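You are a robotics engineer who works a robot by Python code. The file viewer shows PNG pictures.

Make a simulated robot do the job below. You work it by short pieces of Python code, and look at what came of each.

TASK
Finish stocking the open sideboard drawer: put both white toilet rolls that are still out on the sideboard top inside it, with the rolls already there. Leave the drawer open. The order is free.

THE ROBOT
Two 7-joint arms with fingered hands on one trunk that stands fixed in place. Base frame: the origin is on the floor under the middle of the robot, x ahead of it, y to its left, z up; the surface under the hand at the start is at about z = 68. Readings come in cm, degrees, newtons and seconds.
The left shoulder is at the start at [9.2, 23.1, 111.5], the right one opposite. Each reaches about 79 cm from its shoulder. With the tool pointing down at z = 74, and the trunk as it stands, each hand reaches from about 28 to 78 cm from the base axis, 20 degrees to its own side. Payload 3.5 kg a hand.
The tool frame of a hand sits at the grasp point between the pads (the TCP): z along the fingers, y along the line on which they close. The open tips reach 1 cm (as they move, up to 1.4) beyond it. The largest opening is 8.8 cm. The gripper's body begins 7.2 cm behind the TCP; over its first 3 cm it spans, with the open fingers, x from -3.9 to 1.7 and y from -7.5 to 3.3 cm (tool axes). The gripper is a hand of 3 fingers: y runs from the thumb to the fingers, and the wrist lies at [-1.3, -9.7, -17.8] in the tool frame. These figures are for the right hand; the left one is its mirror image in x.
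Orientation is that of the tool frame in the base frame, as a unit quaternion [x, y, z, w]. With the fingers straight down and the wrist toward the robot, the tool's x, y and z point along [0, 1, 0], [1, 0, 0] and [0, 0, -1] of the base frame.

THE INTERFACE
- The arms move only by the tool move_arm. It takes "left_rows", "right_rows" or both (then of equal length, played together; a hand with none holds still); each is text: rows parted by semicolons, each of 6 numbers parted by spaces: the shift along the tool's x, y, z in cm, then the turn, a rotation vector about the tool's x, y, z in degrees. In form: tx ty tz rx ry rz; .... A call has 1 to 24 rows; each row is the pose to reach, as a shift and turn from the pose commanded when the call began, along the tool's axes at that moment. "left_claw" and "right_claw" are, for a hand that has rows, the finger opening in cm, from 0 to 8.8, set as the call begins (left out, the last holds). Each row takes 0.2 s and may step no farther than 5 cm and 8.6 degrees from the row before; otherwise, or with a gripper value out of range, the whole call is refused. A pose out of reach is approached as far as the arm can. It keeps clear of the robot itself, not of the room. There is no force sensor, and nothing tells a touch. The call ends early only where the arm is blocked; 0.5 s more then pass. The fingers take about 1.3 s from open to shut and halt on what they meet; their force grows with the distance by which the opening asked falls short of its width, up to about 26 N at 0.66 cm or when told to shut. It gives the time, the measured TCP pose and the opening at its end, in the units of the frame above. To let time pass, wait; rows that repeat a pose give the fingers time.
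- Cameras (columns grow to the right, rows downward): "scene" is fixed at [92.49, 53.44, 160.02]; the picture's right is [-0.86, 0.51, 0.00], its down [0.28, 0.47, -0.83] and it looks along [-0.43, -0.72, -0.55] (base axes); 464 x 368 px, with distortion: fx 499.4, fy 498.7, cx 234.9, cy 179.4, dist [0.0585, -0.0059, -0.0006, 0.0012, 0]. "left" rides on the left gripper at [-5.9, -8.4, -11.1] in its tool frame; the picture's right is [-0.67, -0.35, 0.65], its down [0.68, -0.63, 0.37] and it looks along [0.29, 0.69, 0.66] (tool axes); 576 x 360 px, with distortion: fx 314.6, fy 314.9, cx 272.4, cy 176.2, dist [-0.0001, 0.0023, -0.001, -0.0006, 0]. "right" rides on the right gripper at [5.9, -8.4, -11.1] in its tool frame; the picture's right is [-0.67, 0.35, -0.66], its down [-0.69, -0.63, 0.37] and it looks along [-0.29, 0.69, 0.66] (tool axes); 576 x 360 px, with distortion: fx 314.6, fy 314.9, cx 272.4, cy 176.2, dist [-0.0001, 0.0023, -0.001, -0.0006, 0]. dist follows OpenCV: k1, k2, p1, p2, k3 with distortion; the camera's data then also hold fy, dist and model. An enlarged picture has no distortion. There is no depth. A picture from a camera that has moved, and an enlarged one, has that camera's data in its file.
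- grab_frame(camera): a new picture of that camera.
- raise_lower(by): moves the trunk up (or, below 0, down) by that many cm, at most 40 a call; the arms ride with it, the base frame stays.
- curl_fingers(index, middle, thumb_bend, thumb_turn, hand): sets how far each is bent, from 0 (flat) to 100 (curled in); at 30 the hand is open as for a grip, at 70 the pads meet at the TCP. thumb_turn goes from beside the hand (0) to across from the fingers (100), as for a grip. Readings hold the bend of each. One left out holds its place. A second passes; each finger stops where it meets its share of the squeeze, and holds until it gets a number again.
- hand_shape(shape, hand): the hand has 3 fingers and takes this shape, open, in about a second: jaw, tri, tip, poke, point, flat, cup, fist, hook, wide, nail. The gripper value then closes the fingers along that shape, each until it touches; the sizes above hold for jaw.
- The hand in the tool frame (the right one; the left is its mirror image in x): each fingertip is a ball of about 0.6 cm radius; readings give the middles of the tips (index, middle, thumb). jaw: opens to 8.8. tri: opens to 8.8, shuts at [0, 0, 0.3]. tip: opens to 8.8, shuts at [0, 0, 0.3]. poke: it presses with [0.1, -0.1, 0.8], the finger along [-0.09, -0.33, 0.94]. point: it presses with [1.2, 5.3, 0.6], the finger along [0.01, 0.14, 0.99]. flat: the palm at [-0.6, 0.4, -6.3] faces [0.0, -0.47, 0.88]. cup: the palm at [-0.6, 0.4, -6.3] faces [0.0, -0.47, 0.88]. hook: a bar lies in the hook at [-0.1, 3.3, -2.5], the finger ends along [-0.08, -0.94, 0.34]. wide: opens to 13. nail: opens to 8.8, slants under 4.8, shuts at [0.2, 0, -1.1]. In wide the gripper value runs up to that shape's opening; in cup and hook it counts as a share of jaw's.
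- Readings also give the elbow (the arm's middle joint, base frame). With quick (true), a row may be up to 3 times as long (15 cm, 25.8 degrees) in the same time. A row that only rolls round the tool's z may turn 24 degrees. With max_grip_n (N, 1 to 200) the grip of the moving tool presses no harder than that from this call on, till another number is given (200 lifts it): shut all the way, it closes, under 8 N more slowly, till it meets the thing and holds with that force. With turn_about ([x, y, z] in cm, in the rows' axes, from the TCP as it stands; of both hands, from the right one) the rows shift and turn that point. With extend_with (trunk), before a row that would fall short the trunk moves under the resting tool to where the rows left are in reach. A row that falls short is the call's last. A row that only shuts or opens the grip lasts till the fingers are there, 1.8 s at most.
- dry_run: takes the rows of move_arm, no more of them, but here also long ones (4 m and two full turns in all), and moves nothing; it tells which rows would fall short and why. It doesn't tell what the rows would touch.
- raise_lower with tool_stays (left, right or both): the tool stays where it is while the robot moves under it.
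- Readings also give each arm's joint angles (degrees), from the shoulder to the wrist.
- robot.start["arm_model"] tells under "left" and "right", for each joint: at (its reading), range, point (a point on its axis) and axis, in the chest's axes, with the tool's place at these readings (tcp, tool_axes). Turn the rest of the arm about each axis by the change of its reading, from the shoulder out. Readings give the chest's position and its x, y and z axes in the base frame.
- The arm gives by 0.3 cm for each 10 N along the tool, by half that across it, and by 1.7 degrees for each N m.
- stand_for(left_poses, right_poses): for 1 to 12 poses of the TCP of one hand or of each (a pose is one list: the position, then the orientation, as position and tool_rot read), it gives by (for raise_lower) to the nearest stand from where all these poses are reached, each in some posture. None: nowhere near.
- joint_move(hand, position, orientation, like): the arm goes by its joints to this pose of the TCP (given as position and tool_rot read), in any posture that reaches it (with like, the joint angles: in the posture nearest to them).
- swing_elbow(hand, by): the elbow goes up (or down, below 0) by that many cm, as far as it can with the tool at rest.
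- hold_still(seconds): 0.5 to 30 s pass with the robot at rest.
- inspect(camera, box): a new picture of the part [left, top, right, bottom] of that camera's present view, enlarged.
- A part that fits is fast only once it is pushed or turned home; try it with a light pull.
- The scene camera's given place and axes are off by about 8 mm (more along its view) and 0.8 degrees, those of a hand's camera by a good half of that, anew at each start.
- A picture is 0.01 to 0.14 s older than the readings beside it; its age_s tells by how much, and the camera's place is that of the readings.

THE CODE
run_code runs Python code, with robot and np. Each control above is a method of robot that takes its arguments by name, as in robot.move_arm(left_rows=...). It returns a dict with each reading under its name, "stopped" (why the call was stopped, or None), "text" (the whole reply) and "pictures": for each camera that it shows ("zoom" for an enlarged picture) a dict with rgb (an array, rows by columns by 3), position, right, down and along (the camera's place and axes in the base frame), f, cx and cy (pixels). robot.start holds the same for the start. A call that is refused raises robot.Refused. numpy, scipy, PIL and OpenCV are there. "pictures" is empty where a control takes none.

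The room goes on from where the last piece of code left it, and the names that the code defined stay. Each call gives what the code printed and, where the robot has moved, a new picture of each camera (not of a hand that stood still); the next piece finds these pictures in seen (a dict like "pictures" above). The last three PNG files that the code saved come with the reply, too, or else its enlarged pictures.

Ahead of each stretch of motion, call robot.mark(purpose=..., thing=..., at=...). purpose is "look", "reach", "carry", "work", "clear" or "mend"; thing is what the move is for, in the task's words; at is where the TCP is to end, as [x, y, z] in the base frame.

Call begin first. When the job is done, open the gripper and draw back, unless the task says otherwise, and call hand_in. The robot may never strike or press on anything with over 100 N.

Request:
begin()

```text
The code runs in /workdir/runs/start0.
time: 0.0
left_position: [49.98, -0.76, 116.8]
left_tool_rot: [0.707, 0.707, 0.001, 0.0]
left_gripper_width: 8.76
left_shape: jaw
left_bend: [30.0, 30.0, 30.0, 97.0]
left_fingertips: [[-0.46, 4.86, 0.17], [0.88, 4.97, 0.3], [0.01, -4.98, 0.13]]
left_joint angles: [130.5, 43.8, -72.1, 93.2, 124.7, -114.8, 116.2]
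left_elbow: [33.93, 28.02, 128.35]
right_position: [33.36, -38.72, 115.4]
right_tool_rot: [0.707, 0.707, 0.001, -0.001]
right_gripper_width: 8.74
right_shape: jaw
right_bend: [30.0, 30.0, 30.0, 97.0]
right_fingertips: [[0.45, 4.84, 0.2], [-0.88, 4.99, 0.25], [-0.04, -4.96, 0.11]]
right_joint angles: [-26.3, 94.9, 87.9, 121.9, 144.7, -119.6, 75.3]
right_elbow: [5.88, -53.48, 115.0]
trunk travel left (down, up): [-17.5, 28.0]
chest position: [3.5, -0.18, 109.47]
chest axes: [[0.9782, 0.0005, -0.2076], [-0.0002, 1.0, 0.0015], [0.2076, -0.0014, 0.9782]]
at 0 s; pictures: scene, right, left
```

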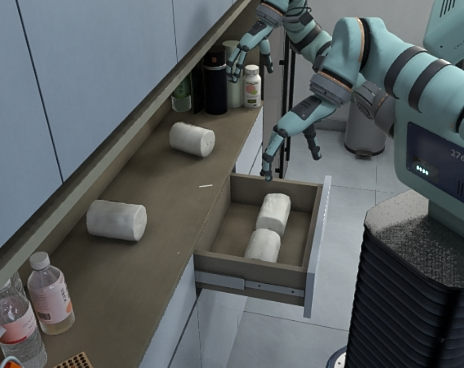

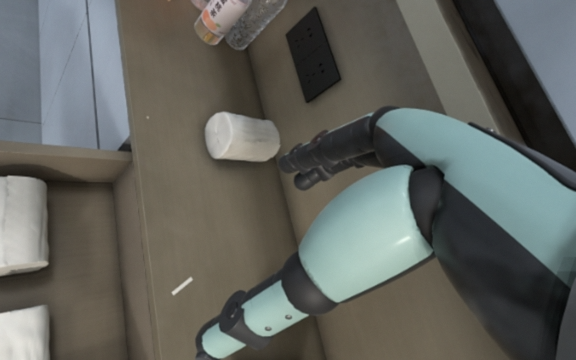

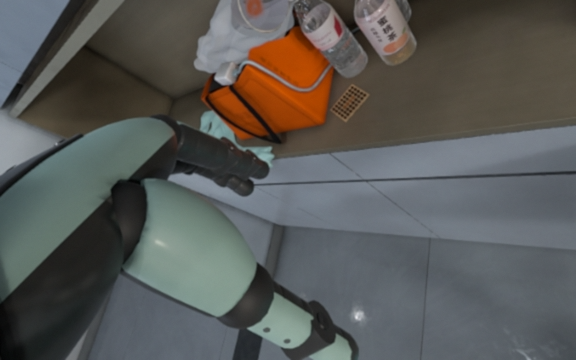

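```python
from PIL import Image
import cv2, json
S=robot.start
for k,v in S.items():
    if k not in('pictures','text'): print(k,v)
for k,p in S['pictures'].items():
    print(k,{a:b for a,b in p.items() if a!='rgb'})
    Image.fromarray(p['rgb']).resize((p['rgb'].shape[1]*3,p['rgb'].shape[0]*3),Image.BICUBIC).save(f'{k}0.png')
```

```text
stopped None
time 0.0
left_position [49.98, -0.76, 116.8]
left_tool_rot [0.707, 0.707, 0.001, 0.0]
left_gripper_width 8.76
left_shape jaw
left_bend [30.0, 30.0, 30.0, 97.0]
left_fingertips [[-0.46, 4.86, 0.17], [0.88, 4.97, 0.3], [0.01, -4.98, 0.13]]
left_joint angles [130.5, 43.8, -72.1, 93.2, 124.7, -114.8, 116.2]
left_elbow [33.93, 28.02, 128.35]
right_position [33.36, -38.72, 115.4]
right_tool_rot [0.707, 0.707, 0.001, -0.001]
right_gripper_width 8.74
right_shape jaw
right_bend [30.0, 30.0, 30.0, 97.0]
right_fingertips [[0.45, 4.84, 0.2], [-0.88, 4.99, 0.25], [-0.04, -4.96, 0.11]]
right_joint angles [-26.3, 94.9, 87.9, 121.9, 144.7, -119.6, 75.3]
right_elbow [5.88, -53.48, 115.0]
trunk travel left (down, up) [-17.5, 28.0]
chest position [3.5, -0.18, 109.47]
chest axes [[0.9782, 0.0005, -0.2076], [-0.0002, 1.0, 0.0015], [0.2076, -0.0014, 0.9782]]
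arm_model {'left': {'at': [130.46, 43.8, -72.08, 93.25, 124.68, -114.82, 116.2], 'range': [[-66.0, 170.0], [-23.0, 147.0], [-147.0, 147.0], [2.0, 144.0], [-164.0, 164.0], [-164.0, 164.0], [-172.0, 172.0]], 'point': [[3.68, 17.46, 0.05], [5.19, 23.24, 3.18], [11.32, 25.56, 9.4], [25.98, 28.2, 24.59], [28.73, 19.85, 28.43], [30.39, 0.88, 32.3], [34.55, 0.87, 28.69]], 'axis': [[0.0005, -0.9558, -0.2941], [-0.6509, -0.2236, 0.7255], [-0.6785, -0.2573, -0.6881], [0.7241, -0.0765, -0.6854], [-0.0851, 0.9763, -0.1988], [-0.8867, 0.3819, -0.2605], [-0.7559, 0.0012, 0.6547]], 'slides': [False, False, False, False, False, False, False], 'tcp': [43.59, -0.42, 16.94], 'tool_axes': [[0.0, 1.0, -0.0018], [0.9778, 0.0003, 0.2097], [0.2097, -0.0018, -0.9778]]}, 'right': {'at': [-26.33, 94.86, 87.89, 121.87, 144.72, -119.57, 75.29], 'range': [[-66.0, 170.0], [-23.0, 147.0], [-147.0, 147.0], [2.0, 144.0], [-164.0, 164.0], [-164.0, 164.0], [-172.0, 172.0]], 'point': [[3.67, -17.14, 0.1], [2.79, -23.82, 0.3], [1.92, -32.76, 1.27], [1.25, -53.47, 6.08], [5.79, -50.64, 14.05], [14.42, -39.64, 27.55], [18.58, -39.64, 23.95]], 'axis': [[-0.0011, -0.9549, 0.2969], [-0.8974, 0.132, 0.4211], [-0.0953, -0.9897, 0.1071], [-0.8809, 0.1339, 0.4539], [0.444, 0.5659, 0.6947], [0.9267, -0.2185, 0.3056], [0.7556, -0.0006, -0.655]], 'slides': [False, False, False, False, False, False, False], 'tcp': [27.61, -38.39, 12.19], 'tool_axes': [[-0.0008, 1.0, -0.0019], [0.9779, 0.0012, 0.2092], [0.2092, -0.0017, -0.9779]]}}
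scene {'position': array([ 92.49,  53.44, 160.02]), 'right': array([-0.8595,  0.5111,  0.    ]), 'down': array([ 0.2821,  0.4744, -0.8339]), 'along': array([-0.4262, -0.7167, -0.5519]), 'f': 499.4, 'cx': 234.9, 'cy': 179.4, 'fy': 498.7, 'dist': array([ 0.0585, -0.0059, -0.0006,  0.0012,  0.    ]), 'model': 'radial', 'age_s': 0.067}
right {'position': array([ 24.9 , -32.83, 126.55]), 'right': array([ 0.3497, -0.6705,  0.6543]), 'down': array([-0.6286, -0.6857, -0.3668]), 'along': array([ 0.6946, -0.283 , -0.6613]), 'f': 314.6, 'cx': 272.4, 'cy': 176.2, 'fy': 314.9, 'dist': array([-0.0001,  0.0023, -0.001 , -0.0006,  0.    ]), 'model': 'radial', 'age_s': 0.026}
left {'position': array([ 41.47,  -6.75, 127.99]), 'right': array([-0.3482, -0.6695, -0.6561]), 'down': array([-0.6302,  0.6853, -0.3649]), 'along': array([ 0.694 ,  0.2864, -0.6606]), 'f': 314.6, 'cx': 272.4, 'cy': 176.2, 'fy': 314.9, 'dist': array([-0.0001,  0.0023, -0.001 , -0.0006,  0.    ]), 'model': 'radial', 'age_s': 0.039}
at 0 s; pictures: scene0.png, right0.png, left0.png
```

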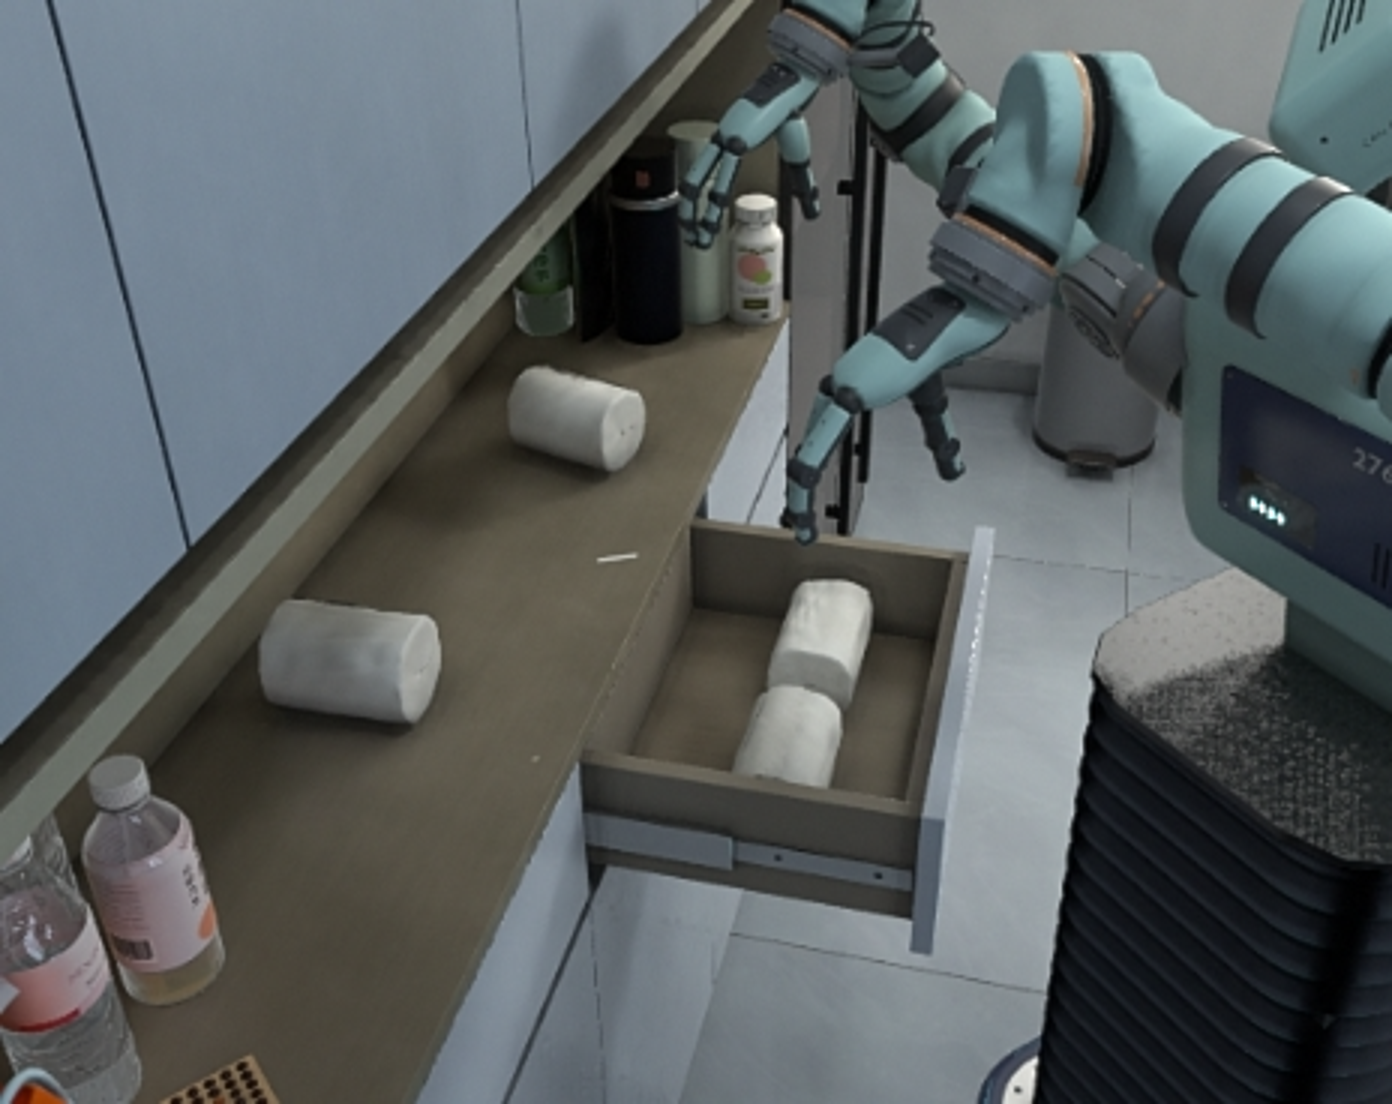

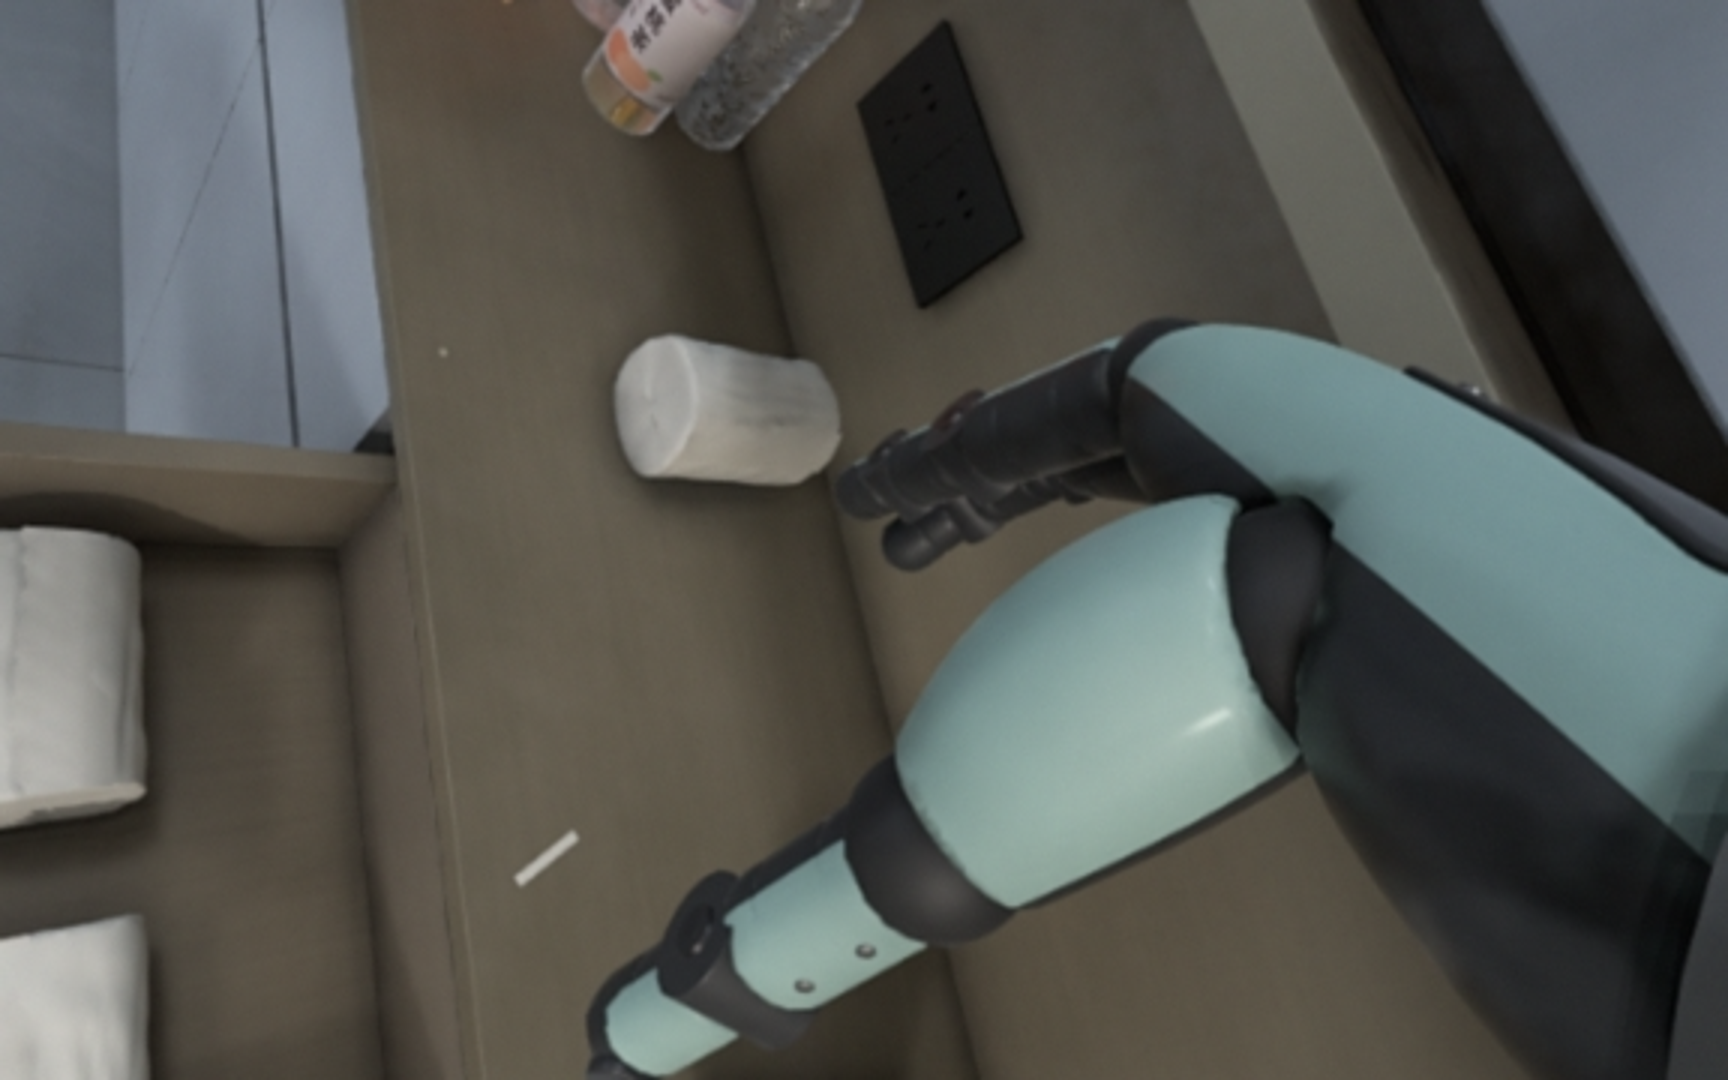

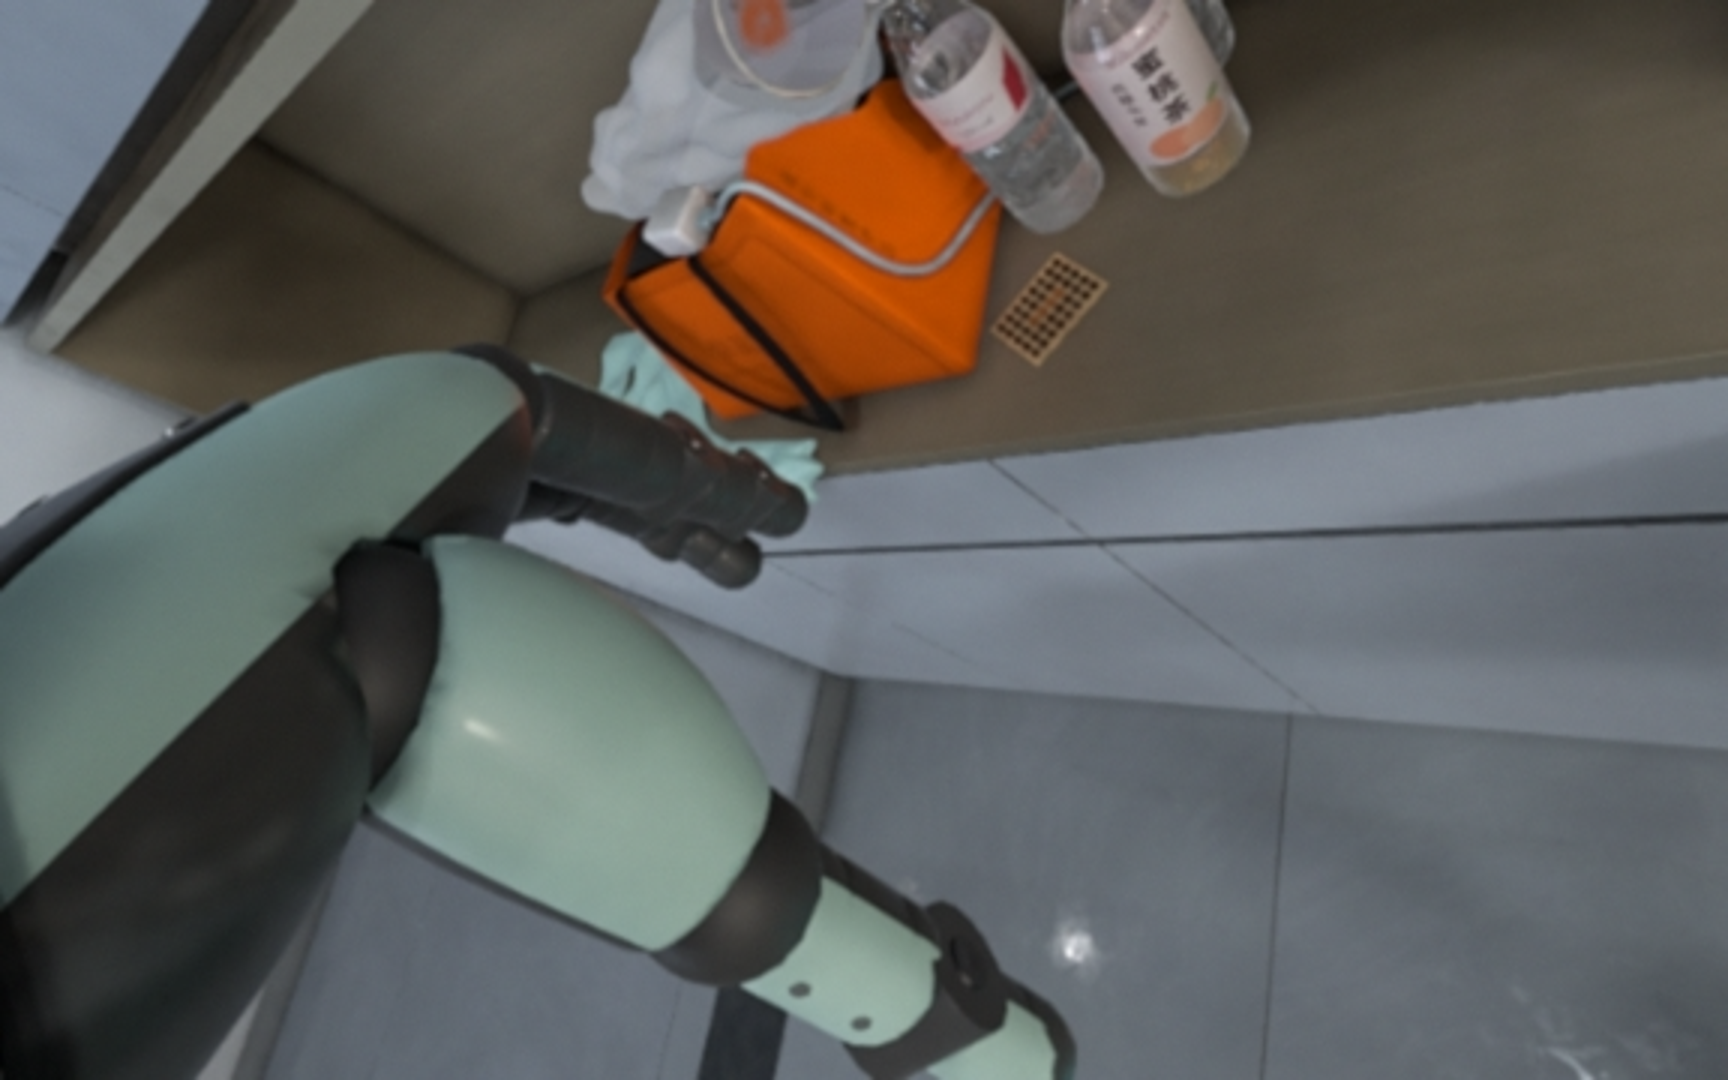

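```python
Z={}
def zoom(cam,box,name):
    r=robot.inspect(camera=cam,box=box)
    p=r['pictures']['zoom']; Z[name]=p
    Image.fromarray(p['rgb']).save(name+'.png')
    print(name,p['rgb'].shape,{a:b for a,b in p.items() if a!='rgb'})
    return p
zoom('scene',[180,160,345,325],'zs_drawer')
zoom('scene',[70,170,190,270],'zs_rollA')
zoom('scene',[150,100,250,200],'zs_rollB')
```

```text
zs_drawer (374, 464, 3) {'position': array([ 92.49,  53.44, 160.02]), 'right': array([-0.8595,  0.5111,  0.    ]), 'down': array([ 0.2821,  0.4744, -0.8339]), 'along': array([-0.4262, -0.7167, -0.5519]), 'f': 1134.6, 'cx': 169.6, 'cy': 44.0, 'age_s': 0.067}
zs_rollA (374, 464, 3) {'position': array([ 92.49,  53.44, 160.02]), 'right': array([-0.8595,  0.5111,  0.    ]), 'down': array([ 0.2821,  0.4744, -0.8339]), 'along': array([-0.4262, -0.7167, -0.5519]), 'f': 1868.6, 'cx': 622.6, 'cy': 34.9, 'age_s': 0.067}
zs_rollB (374, 464, 3) {'position': array([ 92.49,  53.44, 160.02]), 'right': array([-0.8595,  0.5111,  0.    ]), 'down': array([ 0.2821,  0.4744, -0.8339]), 'along': array([-0.4262, -0.7167, -0.5519]), 'f': 1867.0, 'cx': 362.3, 'cy': 296.6, 'age_s': 0.067}
at 0 s; pictures: zs_drawer.png, zs_rollA.png, zs_rollB.png
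```

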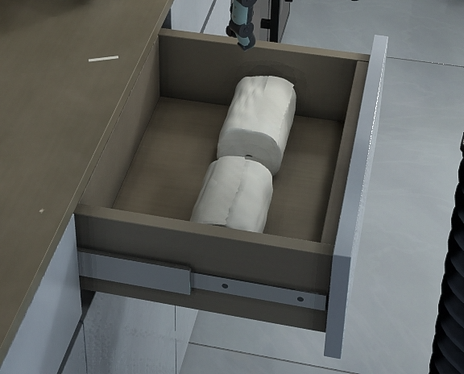

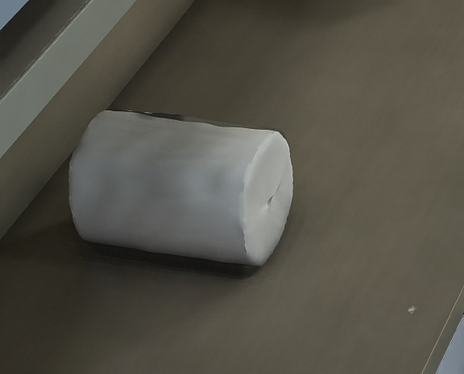

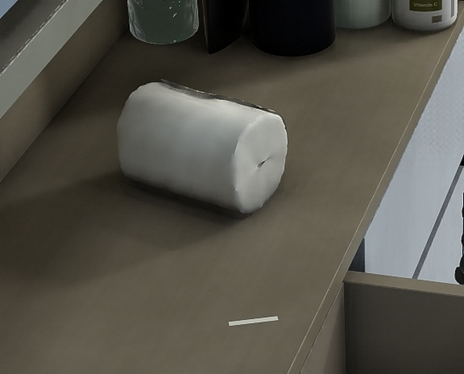

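```python
def ray(p,u,v):
    K=np.array([[p['f'],0,p['cx']],[0,p.get('fy',p['f']),p['cy']],[0,0,1]])
    if 'dist' in p and p['dist'] is not None:
        x,y=cv2.undistortPoints(np.array([[[u,v]]],float),K,np.array(p['dist']))[0,0]
    else:
        x=(u-K[0,2])/K[0,0]; y=(v-K[1,2])/K[1,1]
    d=np.array(p['right'])*x+np.array(p['down'])*y+np.array(p['along'])
    return np.array(p['position'],float),d/np.linalg.norm(d)
def tri(*obs):
    A=np.zeros((3,3));b=np.zeros(3);R=[]
    for p,u,v in obs:
        o,d=ray(p,u,v);M=np.eye(3)-np.outer(d,d);A+=M;b+=M@o;R.append((o,M))
    X=np.linalg.solve(A,b)
    return X.round(2),[round(float(np.linalg.norm(M@(X-o))),2) for o,M in R]
def onz(p,u,v,z):
    o,d=ray(p,u,v);return (o+d*(z-o[2])/d[2]).round(2)
def onx(p,u,v,x):
    o,d=ray(p,u,v);return (o+d*(x-o[0])/d[0]).round(2)
def proj(p,X):
    X=np.atleast_2d(np.array(X,float))-p['position']
    c=np.stack([X@p['right'],X@p['down'],X@p['along']],1)
    K=np.array([[p['f'],0,p['cx']],[0,p.get('fy',p['f']),p['cy']],[0,0,1]])
    d=np.array(p['dist']) if 'dist' in p and p['dist'] is not None else np.zeros(5)
    return cv2.projectPoints(c,np.zeros(3),np.zeros(3),K,d)[0][:,0]
P0=S['pictures'];sc,ri,le=P0['scene'],P0['right'],P0['left']
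t=lambda u,v:((u+.5)/3-.5,(v+.5)/3-.5)
print('strip a',tri((sc,*t(598,560)),(ri,*t(576,835))))
print('strip b',tri((sc,*t(637,555)),(ri,*t(517,881))))
print('dot',tri((sc,*t(535,759)),(ri,*t(443,352))))
print('rollA center front',tri((sc,*t(421,668)),(ri,*t(652,405))))
print('drawer left rim at cabinet outer',tri((sc,*t(581,764)),(ri,*t(394,456))))
print('card corner',tri((sc,*t(253,1056)),(le,*t(1108,284))))
print('left fingertips proj', proj(sc,[[54.84,-1.2,116.6],[54.95,0.12,116.5],[45,-.75,116.7]])*3+1)
print('right fingertips proj', proj(sc,[[38.2,-38.27,115.2],[38.35,-39.6,115.15],[28.4,-38.76,115.3]])*3+1)
zoom('right',[0,120,160,360],'zr_drawer')
zoom('right',[180,85,300,185],'zr_rollA')
```

```text
strip a (array([ 43.34, -48.14,  83.25]), [0.13, 0.13])
strip b (array([ 39.98, -46.86,  83.38]), [0.15, 0.15])
dot (array([ 59.58, -27.17,  82.83]), [0.12, 0.12])
rollA center front (array([ 64.33, -37.08,  86.72]), [0.25, 0.25])
drawer left rim at cabinet outer (array([ 55.05, -29.12,  78.83]), [0.05, 0.05])
card corner (array([ 85.85, -12.37,  82.43]), [0.2, 0.2])
left fingertips proj [[789.63446469 532.87697219]
 [801.76149504 546.96901424]
 [943.09376249 485.34505939]]
right fingertips proj [[702.97863382 256.07097972]
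 [692.39852084 251.15633147]
 [807.13244748 227.38713617]]
zr_drawer (358, 576, 3) {'position': array([ 24.9 , -32.83, 126.55]), 'right': array([ 0.3497, -0.6705,  0.6543]), 'down': array([-0.6286, -0.6857, -0.3668]), 'along': array([ 0.6946, -0.283 , -0.6613]), 'f': 470.2, 'cx': 457.4, 'cy': 83.7, 'age_s': 0.026}
zr_rollA (358, 576, 3) {'position': array([ 24.9 , -32.83, 126.55]), 'right': array([ 0.3497, -0.6705,  0.6543]), 'down': array([-0.6286, -0.6857, -0.3668]), 'along': array([ 0.6946, -0.283 , -0.6613]), 'f': 1129.4, 'cx': 404.1, 'cy': 326.5, 'age_s': 0.026}
at 0 s; pictures: zr_drawer.png, zr_rollA.png
```

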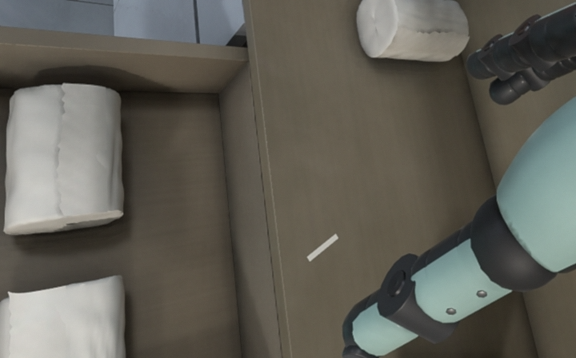

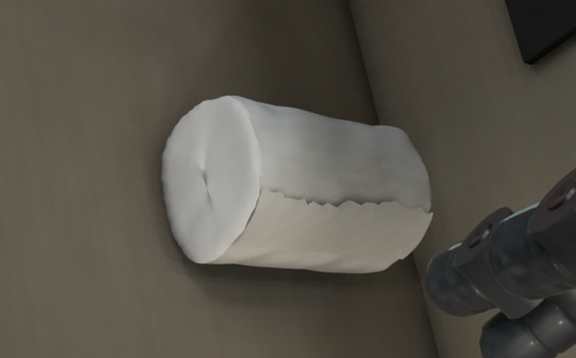

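```python
H=83.0
print('front edge scene')
for uv in [(789,315),(740,415),(695,515),(640,630),(582,755),(520,880),(420,1090)]:
    print(onz(sc,*t(*uv),H))
print('front edge right')
for uv in [(345,0),(376,250),(398,455),(420,640),(465,1000)]:
    print(onz(ri,*t(*uv),H))
print('front edge left')
for uv in [(850,472),(1300,412),(1720,368)]:
    print(onz(le,*t(*uv),H))
print('back edge scene')
for uv in [(510,335),(400,465),(300,590),(160,745)]:
    print(onz(sc,*t(*uv),H))
print('back edge right')
for uv in [(743,150),(790,340),(850,560),(890,720),(975,1070)]:
    print(onz(ri,*t(*uv),H))
zd=Z['zs_drawer'];zr=Z['zr_drawer']
for z in (79,80):
  print('rim at',z)
  for n,uv in dict(farouter_cab=(160,29),farinner_cab=(159,35),far_inner_front=(357,61),near_inner_front=(324,245),near_outer_front=(333,254),near_inner_cab=(79,205),near_outer_cab=(76,212)).items():
    print(n,onz(zd,*uv,z))
  for n,uv in dict(near_outer_cab=(247,46),near_inner_cab=(248,60),near_outer=(0,27),near_inner=(0,42)).items():
    print('r',n,onz(zr,*uv,z))
```

```text
front edge scene
[ -0.56 -83.46  83.  ]
[ 17.62 -65.33  83.  ]
[ 31.75 -50.7   83.  ]
[ 45.01 -37.36  83.  ]
[ 56.43 -25.7   83.  ]
[ 65.9 -16.4  83. ]
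[78.05 -4.15 83.  ]
front edge right
[73.32 -8.63 83.  ]
[ 61.23 -21.01  83.  ]
[ 52.66 -29.57  83.  ]
[ 45.94 -36.41  83.  ]
[ 34.92 -47.79  83.  ]
front edge left
[90.56  8.38 83.  ]
[ 69.61 -13.41  83.  ]
[ 58.68 -23.99  83.  ]
back edge scene
[ 30.54 -95.56  83.  ]
[ 52.51 -73.9   83.  ]
[ 67.97 -57.89  83.  ]
[ 83.61 -43.35  83.  ]
back edge right
[ 95.6  -29.33  83.  ]
[ 83.01 -41.83  83.  ]
[ 70.8  -54.75  83.  ]
[ 62.67 -62.84  83.  ]
[ 47.32 -77.81  83.  ]
rim at 79
farouter_cab [ 29.18 -55.5   79.  ]
farinner_cab [ 30.02 -54.32  79.  ]
far_inner_front [ 11.54 -36.31  79.  ]
near_inner_front [ 35.38 -11.77  79.  ]
near_outer_front [ 35.39 -10.26  79.  ]
near_inner_cab [ 54.1  -29.99  79.  ]
near_outer_cab [ 54.88 -29.17  79.  ]
r near_outer_cab [ 55.16 -29.13  79.  ]
r near_inner_cab [ 53.94 -30.28  79.  ]
r near_outer [ 41.22 -15.69  79.  ]
r near_inner [ 40.31 -16.67  79.  ]
rim at 80
farouter_cab [ 29.96 -54.16  80.  ]
farinner_cab [ 30.8  -52.99  80.  ]
far_inner_front [ 12.54 -35.2   80.  ]
near_inner_front [ 36.08 -10.97  80.  ]
near_outer_front [36.09 -9.48 80.  ]
near_inner_cab [ 54.58 -28.96  80.  ]
near_outer_cab [ 55.34 -28.15  80.  ]
r near_outer_cab [ 54.53 -29.21  80.  ]
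r near_inner_cab [ 53.33 -30.33  80.  ]
r near_outer [ 40.88 -16.05  80.  ]
r near_inner [ 39.99 -17.01  80.  ]
at 0 s; pictures: none, as the robot has not moved
```

```python
ang=np.radians(45.4)
A=np.array([np.cos(ang),np.sin(ang),0]);N=np.array([np.sin(ang),-np.cos(ang),0]);UP=np.array([0,0,1.])
def sd(X): X=np.array(X,float);return np.array([X@A,X@N,X[2]]).round(2)
def W(s,d,z): return A*s+N*d+UP*z
print('floor corner near-cab right', [sd(onz(zr,220,95,z)) for z in (67,68,69,70)])
print('floor corner far-cab scene', [sd(onz(zd,160,97,z)) for z in (67,68,69,70)])
print('floor corner far-front scene', [sd(onz(zd,343,121,z)) for z in (67,68,69,70)])
for n,uv in dict(farinner_cab=(159,35),far_inner_front=(357,61),near_inner_front=(324,245),near_inner_cab=(79,205)).items():
    print(n,sd(onz(zd,*uv,79)))
print('front top', [sd(onz(zd,*uv,82)) for uv in [(375,35),(388,36),(333,255),(351,256)]])
# rolls in drawer
for z in (73,74,75):
    print(z,'scene',[sd(onz(zd,*uv,z)) for uv in [(245,76),(291,82),(225,127),(276,142),(215,159),(267,168)]])
    print(z,'right',[sd(onz(zr,*uv,z)) for uv in [(12,92),(118,92),(5,230),(122,213),(10,293),(122,277)]])
# wall cabinet edges
def line_from(p,uvs):
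    # plane through camera containing edge
    ds=[ray(p,*uv)[1] for uv in uvs]
    n=np.cross(ds[0],ds[-1]);n/=np.linalg.norm(n)
    return p['position'],n
def edge(obs):
    M=[];b=[]
    for p,uvs in obs:
        for uv in uvs:
            o,d=ray(p,*uv)
            d2=np.array([d@N,d[2]]);n=np.array([-d2[1],d2[0]]);n/=np.linalg.norm(n)
            M.append(n);b.append(n@np.array([o@N,o[2]]))
    M=np.array(M);b=np.array(b)
    x=np.linalg.lstsq(M,b,rcond=None)[0]
    return x.round(2),(M@x-b).round(2)
print('lower edge of light strip',edge([(sc,[t(0,866),t(400,400),t(750,5)]),(ri,[t(1190,0),t(1335,335)]),(le,[t(50,352),t(375,0)])]))
print('upper edge of light strip',edge([(sc,[t(0,813),t(400,365),t(735,0)]),(ri,[t(1305,0),t(1500,385)]),(le,[t(28,340),t(325,0)])]))
print('door bottom',edge([(sc,[t(0,745),t(190,548),t(533,187)]),(ri,[t(1480,0),t(1728,400)]),(le,[t(0,325),t(240,0)])]))
print('counter front',edge([(sc,[t(740,415),t(582,755),t(420,1090)]),(ri,[t(345,0),t(398,455),t(465,1000)]),(le,[t(850,472),t(1720,368)])]))
print('counter back',edge([(sc,[t(400,465),t(300,590)]),(ri,[t(743,150),t(850,560),t(975,1070)])]))
```

```text
floor corner near-cab right [array([16.78, 60.47, 67.  ]), array([16.4 , 60.13, 68.  ]), array([16.02, 59.8 , 69.  ]), array([15.64, 59.47, 70.  ])]
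floor corner far-cab scene [array([-20.2,  60.1,  67. ]), array([-18.87,  59.76,  68.  ]), array([-17.56,  59.42,  69.  ]), array([-16.23,  59.08,  70.  ])]
floor corner far-front scene [array([-20.81,  34.81,  67.  ]), array([-19.47,  34.75,  68.  ]), array([-18.15,  34.68,  69.  ]), array([-16.81,  34.61,  70.  ])]
farinner_cab [-17.6   59.52  79.  ]
far_inner_front [-17.75  33.71  79.  ]
near_inner_front [16.46 33.46 79.  ]
near_inner_cab [16.63 59.58 79.  ]
front top [array([-19.65,  31.92,  82.  ]), array([-19.81,  30.31,  82.  ]), array([20.85, 32.23, 82.  ]), array([20.56, 30.52, 82.  ])]
73 scene [array([-19.56,  48.22,  73.  ]), array([-19.66,  42.06,  73.  ]), array([-8.05, 48.59, 73.  ]), array([-6.6, 41.9, 73. ]), array([-1.59, 48.5 , 73.  ]), array([-1.42, 42.13, 73.  ])]
73 right [array([14.46, 41.28, 73.  ]), array([14.64, 48.97, 73.  ]), array([ 2.5 , 41.21, 73.  ]), array([ 2.65, 49.03, 73.  ]), array([-2.45, 41.65, 73.  ]), array([-2.99, 48.9 , 73.  ])]
74 scene [array([-18.15,  47.99,  74.  ]), array([-18.25,  41.9 ,  74.  ]), array([-6.77, 48.36, 74.  ]), array([-5.33, 41.75, 74.  ]), array([-0.39, 48.27, 74.  ]), array([-0.22, 41.97, 74.  ])]
74 right [array([14.09, 41.27, 74.  ]), array([14.26, 48.81, 74.  ]), array([ 2.34, 41.21, 74.  ]), array([ 2.49, 48.87, 74.  ]), array([-2.51, 41.63, 74.  ]), array([-3.04, 48.74, 74.  ])]
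75 scene [array([-16.75,  47.76,  75.  ]), array([-16.84,  41.74,  75.  ]), array([-5.49, 48.12, 75.  ]), array([-4.08, 41.59, 75.  ]), array([ 0.82, 48.04, 75.  ]), array([ 0.98, 41.81, 75.  ])]
75 right [array([13.7 , 41.26, 75.  ]), array([13.87, 48.66, 75.  ]), array([ 2.18, 41.19, 75.  ]), array([ 2.33, 48.72, 75.  ]), array([-2.58, 41.62, 75.  ]), array([-3.09, 48.59, 75.  ])]
lower edge of light strip (array([ 60.44, 122.47]), array([ 0.12, -0.24,  0.12, -0.01,  0.06, -0.05,  0.  ]))
upper edge of light strip (array([ 60.56, 124.19]), array([ 0.17, -0.2 , -0.01, -0.11, -0.19, -0.19,  0.53]))
door bottom (array([ 60.35, 126.49]), array([ 0.05,  0.02, -0.14, -0.1 , -0.33, -0.19,  0.67]))
counter front (array([57.62, 84.83]), array([-0.08,  0.1 , -0.14,  0.08,  0.09, -0.05,  0.01, -0.01]))
counter back (array([90.53, 81.26]), array([-0.09,  0.09, -0.03, -0.16,  0.2 ]))
at 0 s; pictures: none, as the robot has not moved
```

```python
from scipy.optimize import least_squares
from scipy.spatial import ConvexHull
def cyl_pts(s,d,z,yaw,L,r,rz=None,n=48):
    # yaw: axis angle from +d toward +s (deg)
    rz=r if rz is None else rz
    y=np.radians(yaw);ax=N*np.cos(y)+A*np.sin(y);sidev=np.cross(UP,ax)
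    th=np.linspace(0,2*np.pi,n,endpoint=False)
    ring=np.outer(np.cos(th),sidev)*r+np.outer(np.sin(th),UP)*rz
    c=W(s,d,z)
    return np.vstack([c+ax*L/2+ring,c-ax*L/2+ring])
def sil_res(p,pts3,outline):
    uv=proj(p,pts3);h=ConvexHull(uv)
    o=np.array(outline,float)
    e=(o@h.equations[:,:2].T+h.equations[:,2]).max(1)
    dist=np.linalg.norm(pts3.mean(0)-p['position'])
    return e*dist/p['f']
oA_s=[(104,111),(150,113),(210,121),(275,130),(288,143),(293,170),(291,205),(280,238),(262,264),(245,264),(170,254),(90,242),(76,230),(69,195),(71,160),(85,130)]
oA_r=[(230,96),(270,105),(330,118),(385,126),(405,133),(422,160),(431,200),(428,232),(408,257),(375,272),(320,271),(260,266),(198,263),(180,247),(166,210),(162,170),(170,135),(195,108)]
oB_s=[(160,80),(220,96),(275,111),(285,125),(287,155),(279,185),(262,207),(245,213),(190,198),(130,178),(120,165),(117,130),(127,100),(142,85)]
def fA(x): 
    P=cyl_pts(*x);return np.r_[sil_res(Z['zs_rollA'],P,oA_s),sil_res(Z['zr_rollA'],P,oA_r)]
r=least_squares(fA,[19,77,86.7,10,12,3.7]);xA=r.x;print('A',r.x.round(2),np.abs(r.fun).max(),r.fun.std())
r=least_squares(fA,[19,77,86.7,10,12,3.7,3.7]);print('A ell',r.x.round(2),np.abs(r.fun).max(),r.fun.std())
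def fB(x):
    P=cyl_pts(x[0],x[1],xA[2]+.3,*x[2:]);return sil_res(Z['zs_rollB'],P,oB_s)
r=least_squares(fB,[-20,72,-10,12,3.7]);xB=r.x;print('B',r.x.round(2),np.abs(r.fun).max(),r.fun.std())
# drawer rolls
o1_s=[(221,157),(245,156),(264,164),(272,177),(272,195),(264,230),(191,218),(200,190),(210,167)]
o1_r=[(18,87),(62,83),(105,86),(119,93),(122,130),(123,180),(122,216),(90,224),(50,231),(12,236),(4,228),(6,170),(9,110)]
o2_s=[(245,77),(270,76),(290,82),(296,95),(294,115),(285,150),(279,171),(217,152),(220,132),(230,105),(238,85)]
o2_r=[(10,293),(60,285),(110,277),(121,276),(124,310),(125,350)]
for nm,os_,or_,x0 in(('1',o1_s,o1_r,[8,45,72.7,90,12,3.7]),('2',o2_s,o2_r,[-9,45,72.7,90,12,3.7])):
    def f(x):
        P=cyl_pts(*x);return np.r_[sil_res(zd,P,os_),sil_res(zr,P,or_)]
    r=least_squares(f,x0);print(nm,r.x.round(2),np.abs(r.fun).max(),r.fun.std())
```

```text
A [18.88 77.7  86.52  2.04 11.43  4.15] 0.33547170297268325 0.1389539661072926
A ell [18.88 77.7  86.52  1.9  11.41  4.11  4.22] 0.37385348803148505 0.13694237766108203
B [-22.74  72.69 -15.97  11.02   4.24] 0.09662685750890773 0.053583171992005706
1 [ 8.07 44.99 73.47 89.63 11.54  3.96] 0.44379512211332783 0.20775426151759976
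2 [-8.41 44.57 73.69 88.92 11.08  4.15] 0.2709389188631748 0.14812493098249505
at 0 s; pictures: none, as the robot has not moved
```

```python
from scipy.spatial.transform import Rotation as Rot
def zoom2(cam,box,name,k=2):
    r=robot.inspect(camera=cam,box=box)
    p=r['pictures']['zoom']; Z[name]=p
    im=Image.fromarray(p['rgb']);im.resize((im.width*k,im.height*k),Image.BICUBIC).save(name+'.png')
    return p
zoom2('scene',[245,70,370,190],'zs_lhand')
zoom2('scene',[215,0,325,90],'zs_rhand')
zoom2('scene',[220,0,464,195],'zs_arm')
```

```text
at 0 s; pictures: zs_lhand.png, zs_rhand.png, zs_arm.png
```

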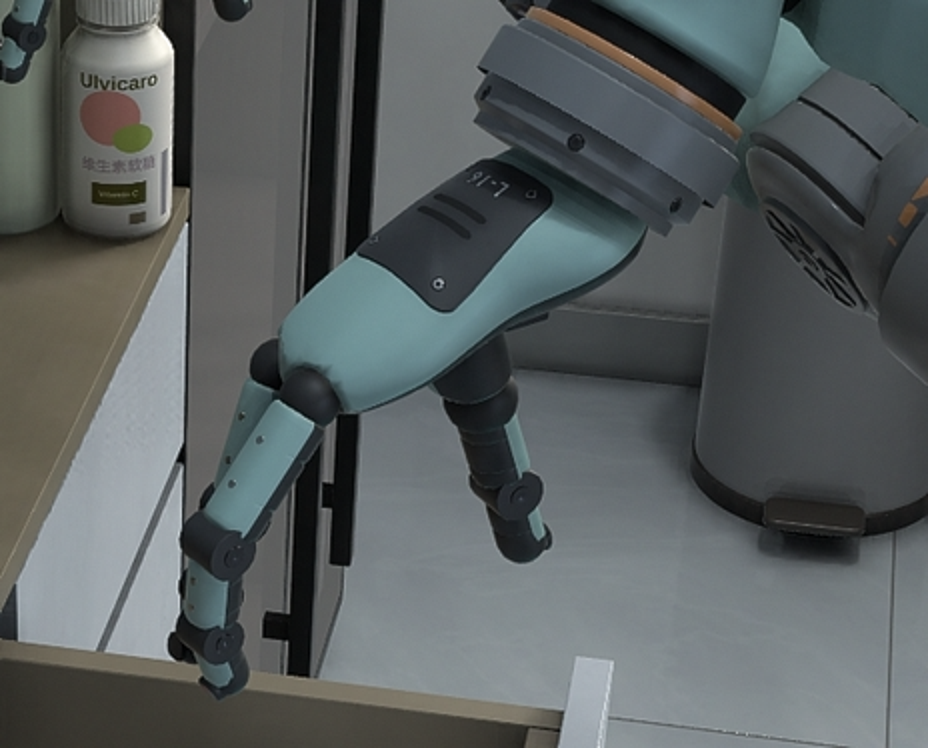

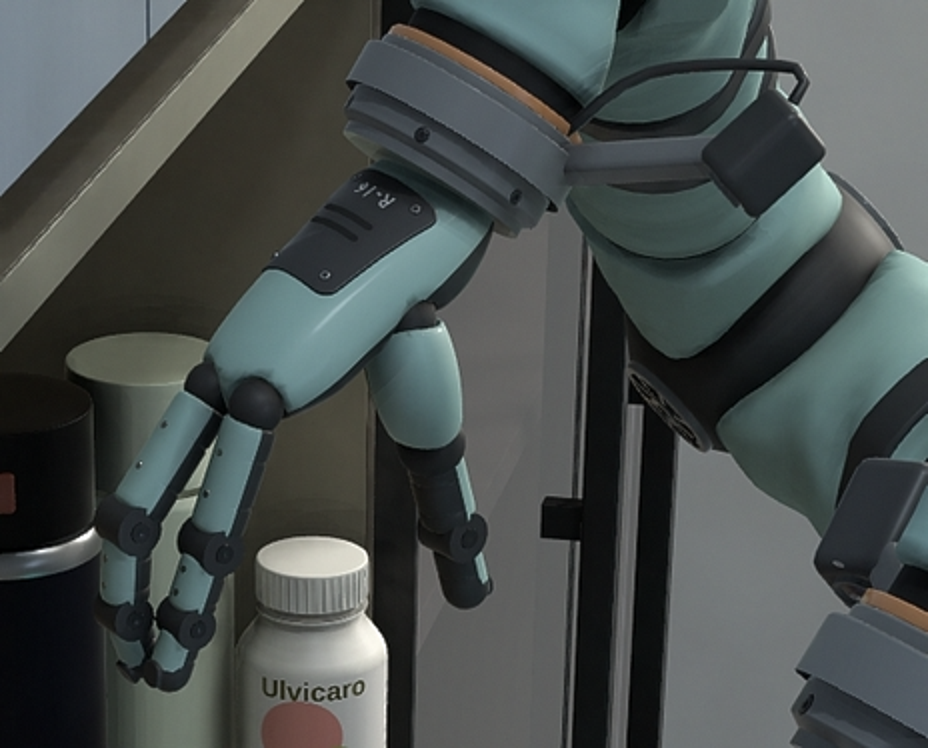

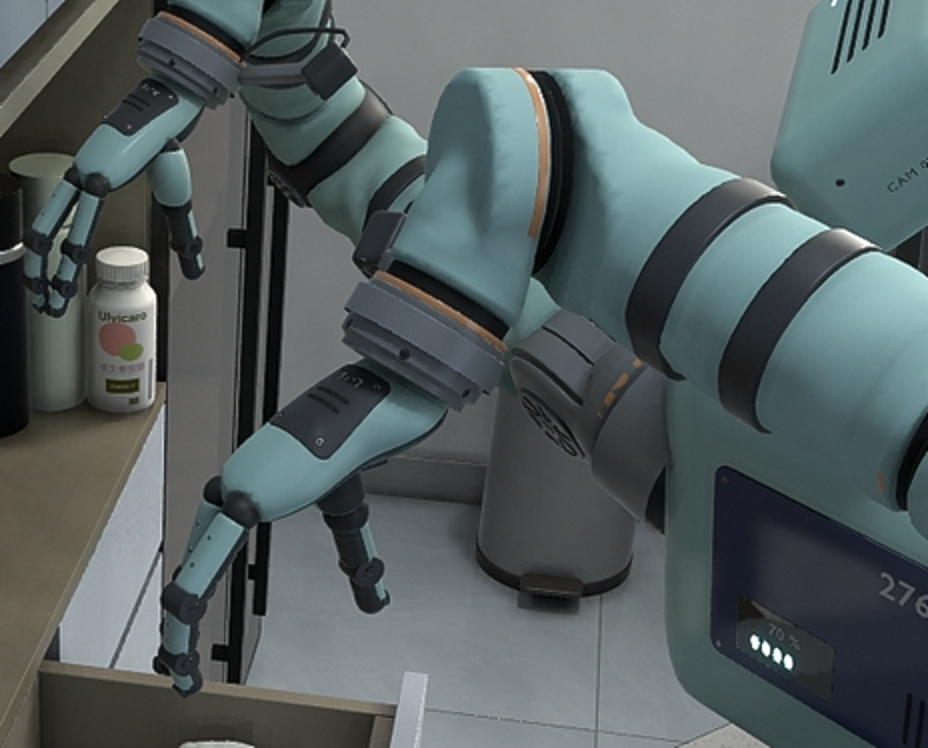

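```python
def pose(r,h='right'):
    return np.array(r[h+'_position'],float),Rot.from_quat(r[h+'_tool_rot']).as_matrix()
p0,R0=pose(S)
zh=Z['zs_rhand']
h2=lambda u,v:((u+.5)/2-.5,(v+.5)/2-.5)
tips=np.array(S['right_fingertips'])@R0.T+p0
print('pred',(proj(zh,tips)+.5)*2-.5,'obs',[(170,672),(135,662),(465,587)])
print('pred hand cam',(proj(ri,tips)+.5)*3-.5)
pl,Rl=pose(S,'left');tl=np.array(S['left_fingertips'])@Rl.T+pl
print('pred L',(proj(Z['zs_lhand'],tl)+.5)*2-.5,'obs thumb (523,540) middle (225,675)')
off=((proj(zh,tips)+.5)*2-.5-np.array([(170,672),(135,662),(465,587)])).mean(0);print(off)
for n,a,b in [('iMCP',(255,402),(1165,365)),('iPIP',(212,552),(985,435)),('iDIP',(190,628),(905,470)),('itip',(170,672),(860,490)),('tCMC',(420,315),(1280,570)),('tMCP',(435,450),(920,850)),('tIP',(457,535),(725,965))]:
    X,e=tri((zh,*h2(*(np.array(a)+off))),(ri,*t(*b)))
    print(n,((X-p0)@R0).round(2),e)
```

```text
pred [[163.73468755 704.65885159]
 [134.19796627 691.1056509 ]
 [454.16219988 625.65554898]] obs [(170, 672), (135, 662), (465, 587)]
pred hand cam [[ 863.24866178  505.42261522]
 [ 907.62924641  548.15531762]
 [ 641.09278861 1019.20355089]]
pred L [[187.653207   667.18070848]
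 [213.25663203 697.82520842]
 [506.18026822 571.16513396]] obs thumb (523,540) middle (225,675)
[-5.9683821  33.47335049]
iMCP [ 1.05  2.54 -7.  ] [0.06, 0.06]
iPIP [ 0.94  3.9  -3.31] [0.16, 0.16]
iDIP [ 0.84  4.52 -1.23] [0.13, 0.13]
itip [0.71 4.98 0.1 ] [0.01, 0.01]
tCMC [ 1.29 -2.42 -8.6 ] [0.02, 0.02]
tMCP [ 0.41 -3.62 -4.44] [0.02, 0.02]
tIP [ 0.28 -4.57 -1.75] [0.01, 0.01]
at 0 s; pictures: none, as the robot has not moved
```

```python
robot.mark(purpose='reach',thing='white toilet roll on the sideboard top',at=[float(v) for v in W(18.9,77.7,87.5).round(1)])
r=robot.hand_shape(shape='wide',hand='right');print(r['text'])
zoom2('scene',[215,0,325,90],'zs_rhand_w')
Rw=r
```

```text
time: 0.9
left_position: [49.94, -0.79, 116.75]
left_tool_rot: [0.707, 0.707, 0.001, -0.001]
left_gripper_width: 8.76
left_shape: jaw
left_bend: [30.0, 30.0, 30.0, 97.0]
left_fingertips: [[-0.46, 4.86, 0.17], [0.88, 4.97, 0.3], [0.01, -4.98, 0.13]]
left_joint angles: [130.5, 43.8, -72.1, 93.3, 124.8, -114.8, 116.3]
left_elbow: [33.93, 28.02, 128.35]
right_position: [33.31, -38.74, 115.42]
right_tool_rot: [0.707, 0.707, 0.001, -0.001]
right_gripper_width: 12.87
right_shape: wide
right_bend: [13.0, 16.0, 0.0, 100.0]
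right_fingertips: [[0.6, 7.04, -1.18], [-0.88, 6.87, -1.01], [-0.07, -7.02, -1.25]]
right_joint angles: [-26.4, 94.8, 88.0, 121.8, 144.9, -119.7, 75.3]
right_elbow: [5.88, -53.48, 115.0]
trunk travel left (down, up): [-17.5, 28.0]
chest position: [3.5, -0.18, 109.47]
chest axes: [[0.9782, 0.0003, -0.2076], [0.0, 1.0, 0.0015], [0.2076, -0.0015, 0.9782]]
at 1 s; pictures: scene, right, zs_rhand_w.png
```

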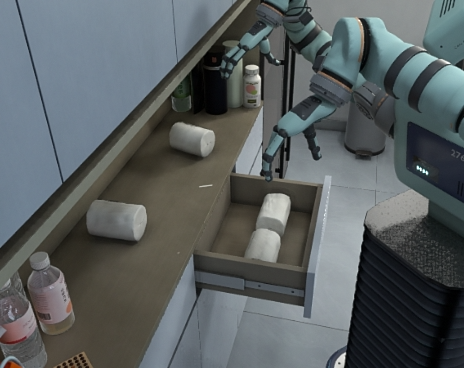

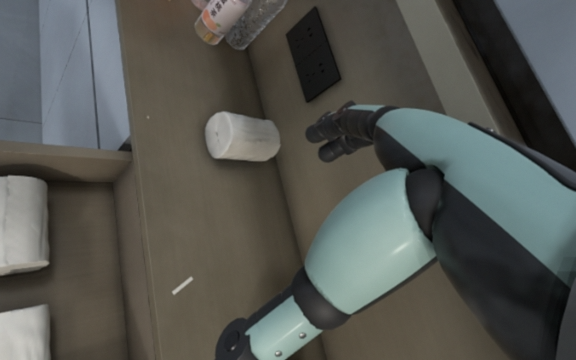

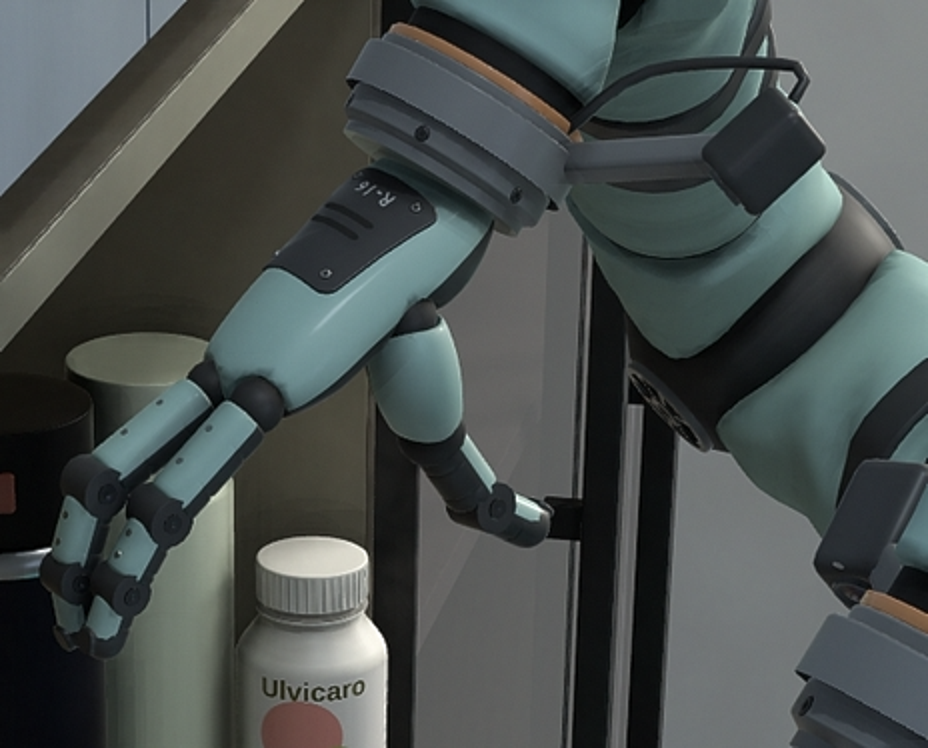

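```python
AM=S['arm_model']['right']
def chest(r): return np.array(r['chest position']),np.array(r['chest axes']).T
def fk(q,r=S,am=AM):
    c,C=chest(r)
    R=np.eye(3);tt=np.zeros(3);pts=[];axs=[]
    for i in range(7):
        a=np.array(am['axis'][i]);a/=np.linalg.norm(a);p=np.array(am['point'][i])
        pts.append(R@p+tt);axs.append(R@a)
        Ri=Rot.from_rotvec(a*np.radians(q[i]-am['at'][i])).as_matrix()
        tt=R@(p-Ri@p)+tt;R=R@Ri
    tcp=R@np.array(am['tcp'])+tt;T=R@np.array(am['tool_axes']).T
    return C@tcp+c,C@T,np.array(pts)@C.T+c,np.array(axs)@C.T
q0=np.array(S['right_joint angles'])
p,Rr,pts,axs=fk(q0);print(p,pts.round(1),[sd(x) for x in pts])
pL,RL,ptsL,axL=fk(np.array(S['left_joint angles']),am=S['arm_model']['left']);print(ptsL.round(1))
za=Z['zs_arm'];print(((proj(za,ptsL)+.5)*2).round(0),za['f']*2,np.linalg.norm(ptsL[5]-za['position']))
print(((proj(za,pts)+.5)*2).round(0))
zoom2('right',[60,110,200,250],'zr_back')
zoom2('scene',[185,160,290,270],'zs_back')
```

```text
[ 33.04916587 -38.55969088 115.61962827] [[  7.1 -17.3 108.8]
 [  6.3 -24.  109.1]
 [  5.7 -32.9 110.3]
 [  6.  -53.7 115.1]
 [ 12.1 -50.8 122. ]
 [ 23.3 -39.8 133.4]
 [ 26.7 -39.8 129. ]] [array([ -7.34,  17.23, 108.78]), array([-12.67,  21.33, 109.15]), array([-19.48,  27.16, 110.27]), array([-33.98,  41.95, 115.09]), array([-27.69,  44.3 , 121.95]), array([-11.97,  44.57, 133.38]), array([ -9.64,  46.93, 128.99])]
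[[  7.1  17.3 108.8]
 [  9.2  23.1 111.5]
 [ 16.5  25.4 116.4]
 [ 34.   28.  128.2]
 [ 37.5  19.6 131.4]
 [ 39.9   0.7 134.8]
 [ 43.3   0.7 130.4]]
[[1224.  719.]
 [1341.  745.]
 [1337.  729.]
 [1238.  623.]
 [ 967.  456.]
 [ 530.  199.]
 [ 451.  324.]] 1922.8 78.63231533283752
[[678. 439.]
 [610. 390.]
 [522. 322.]
 [330. 163.]
 [292.  90.]
 [262. -32.]
 [211.  53.]]
at 1 s; pictures: zr_back.png, zs_back.png
```

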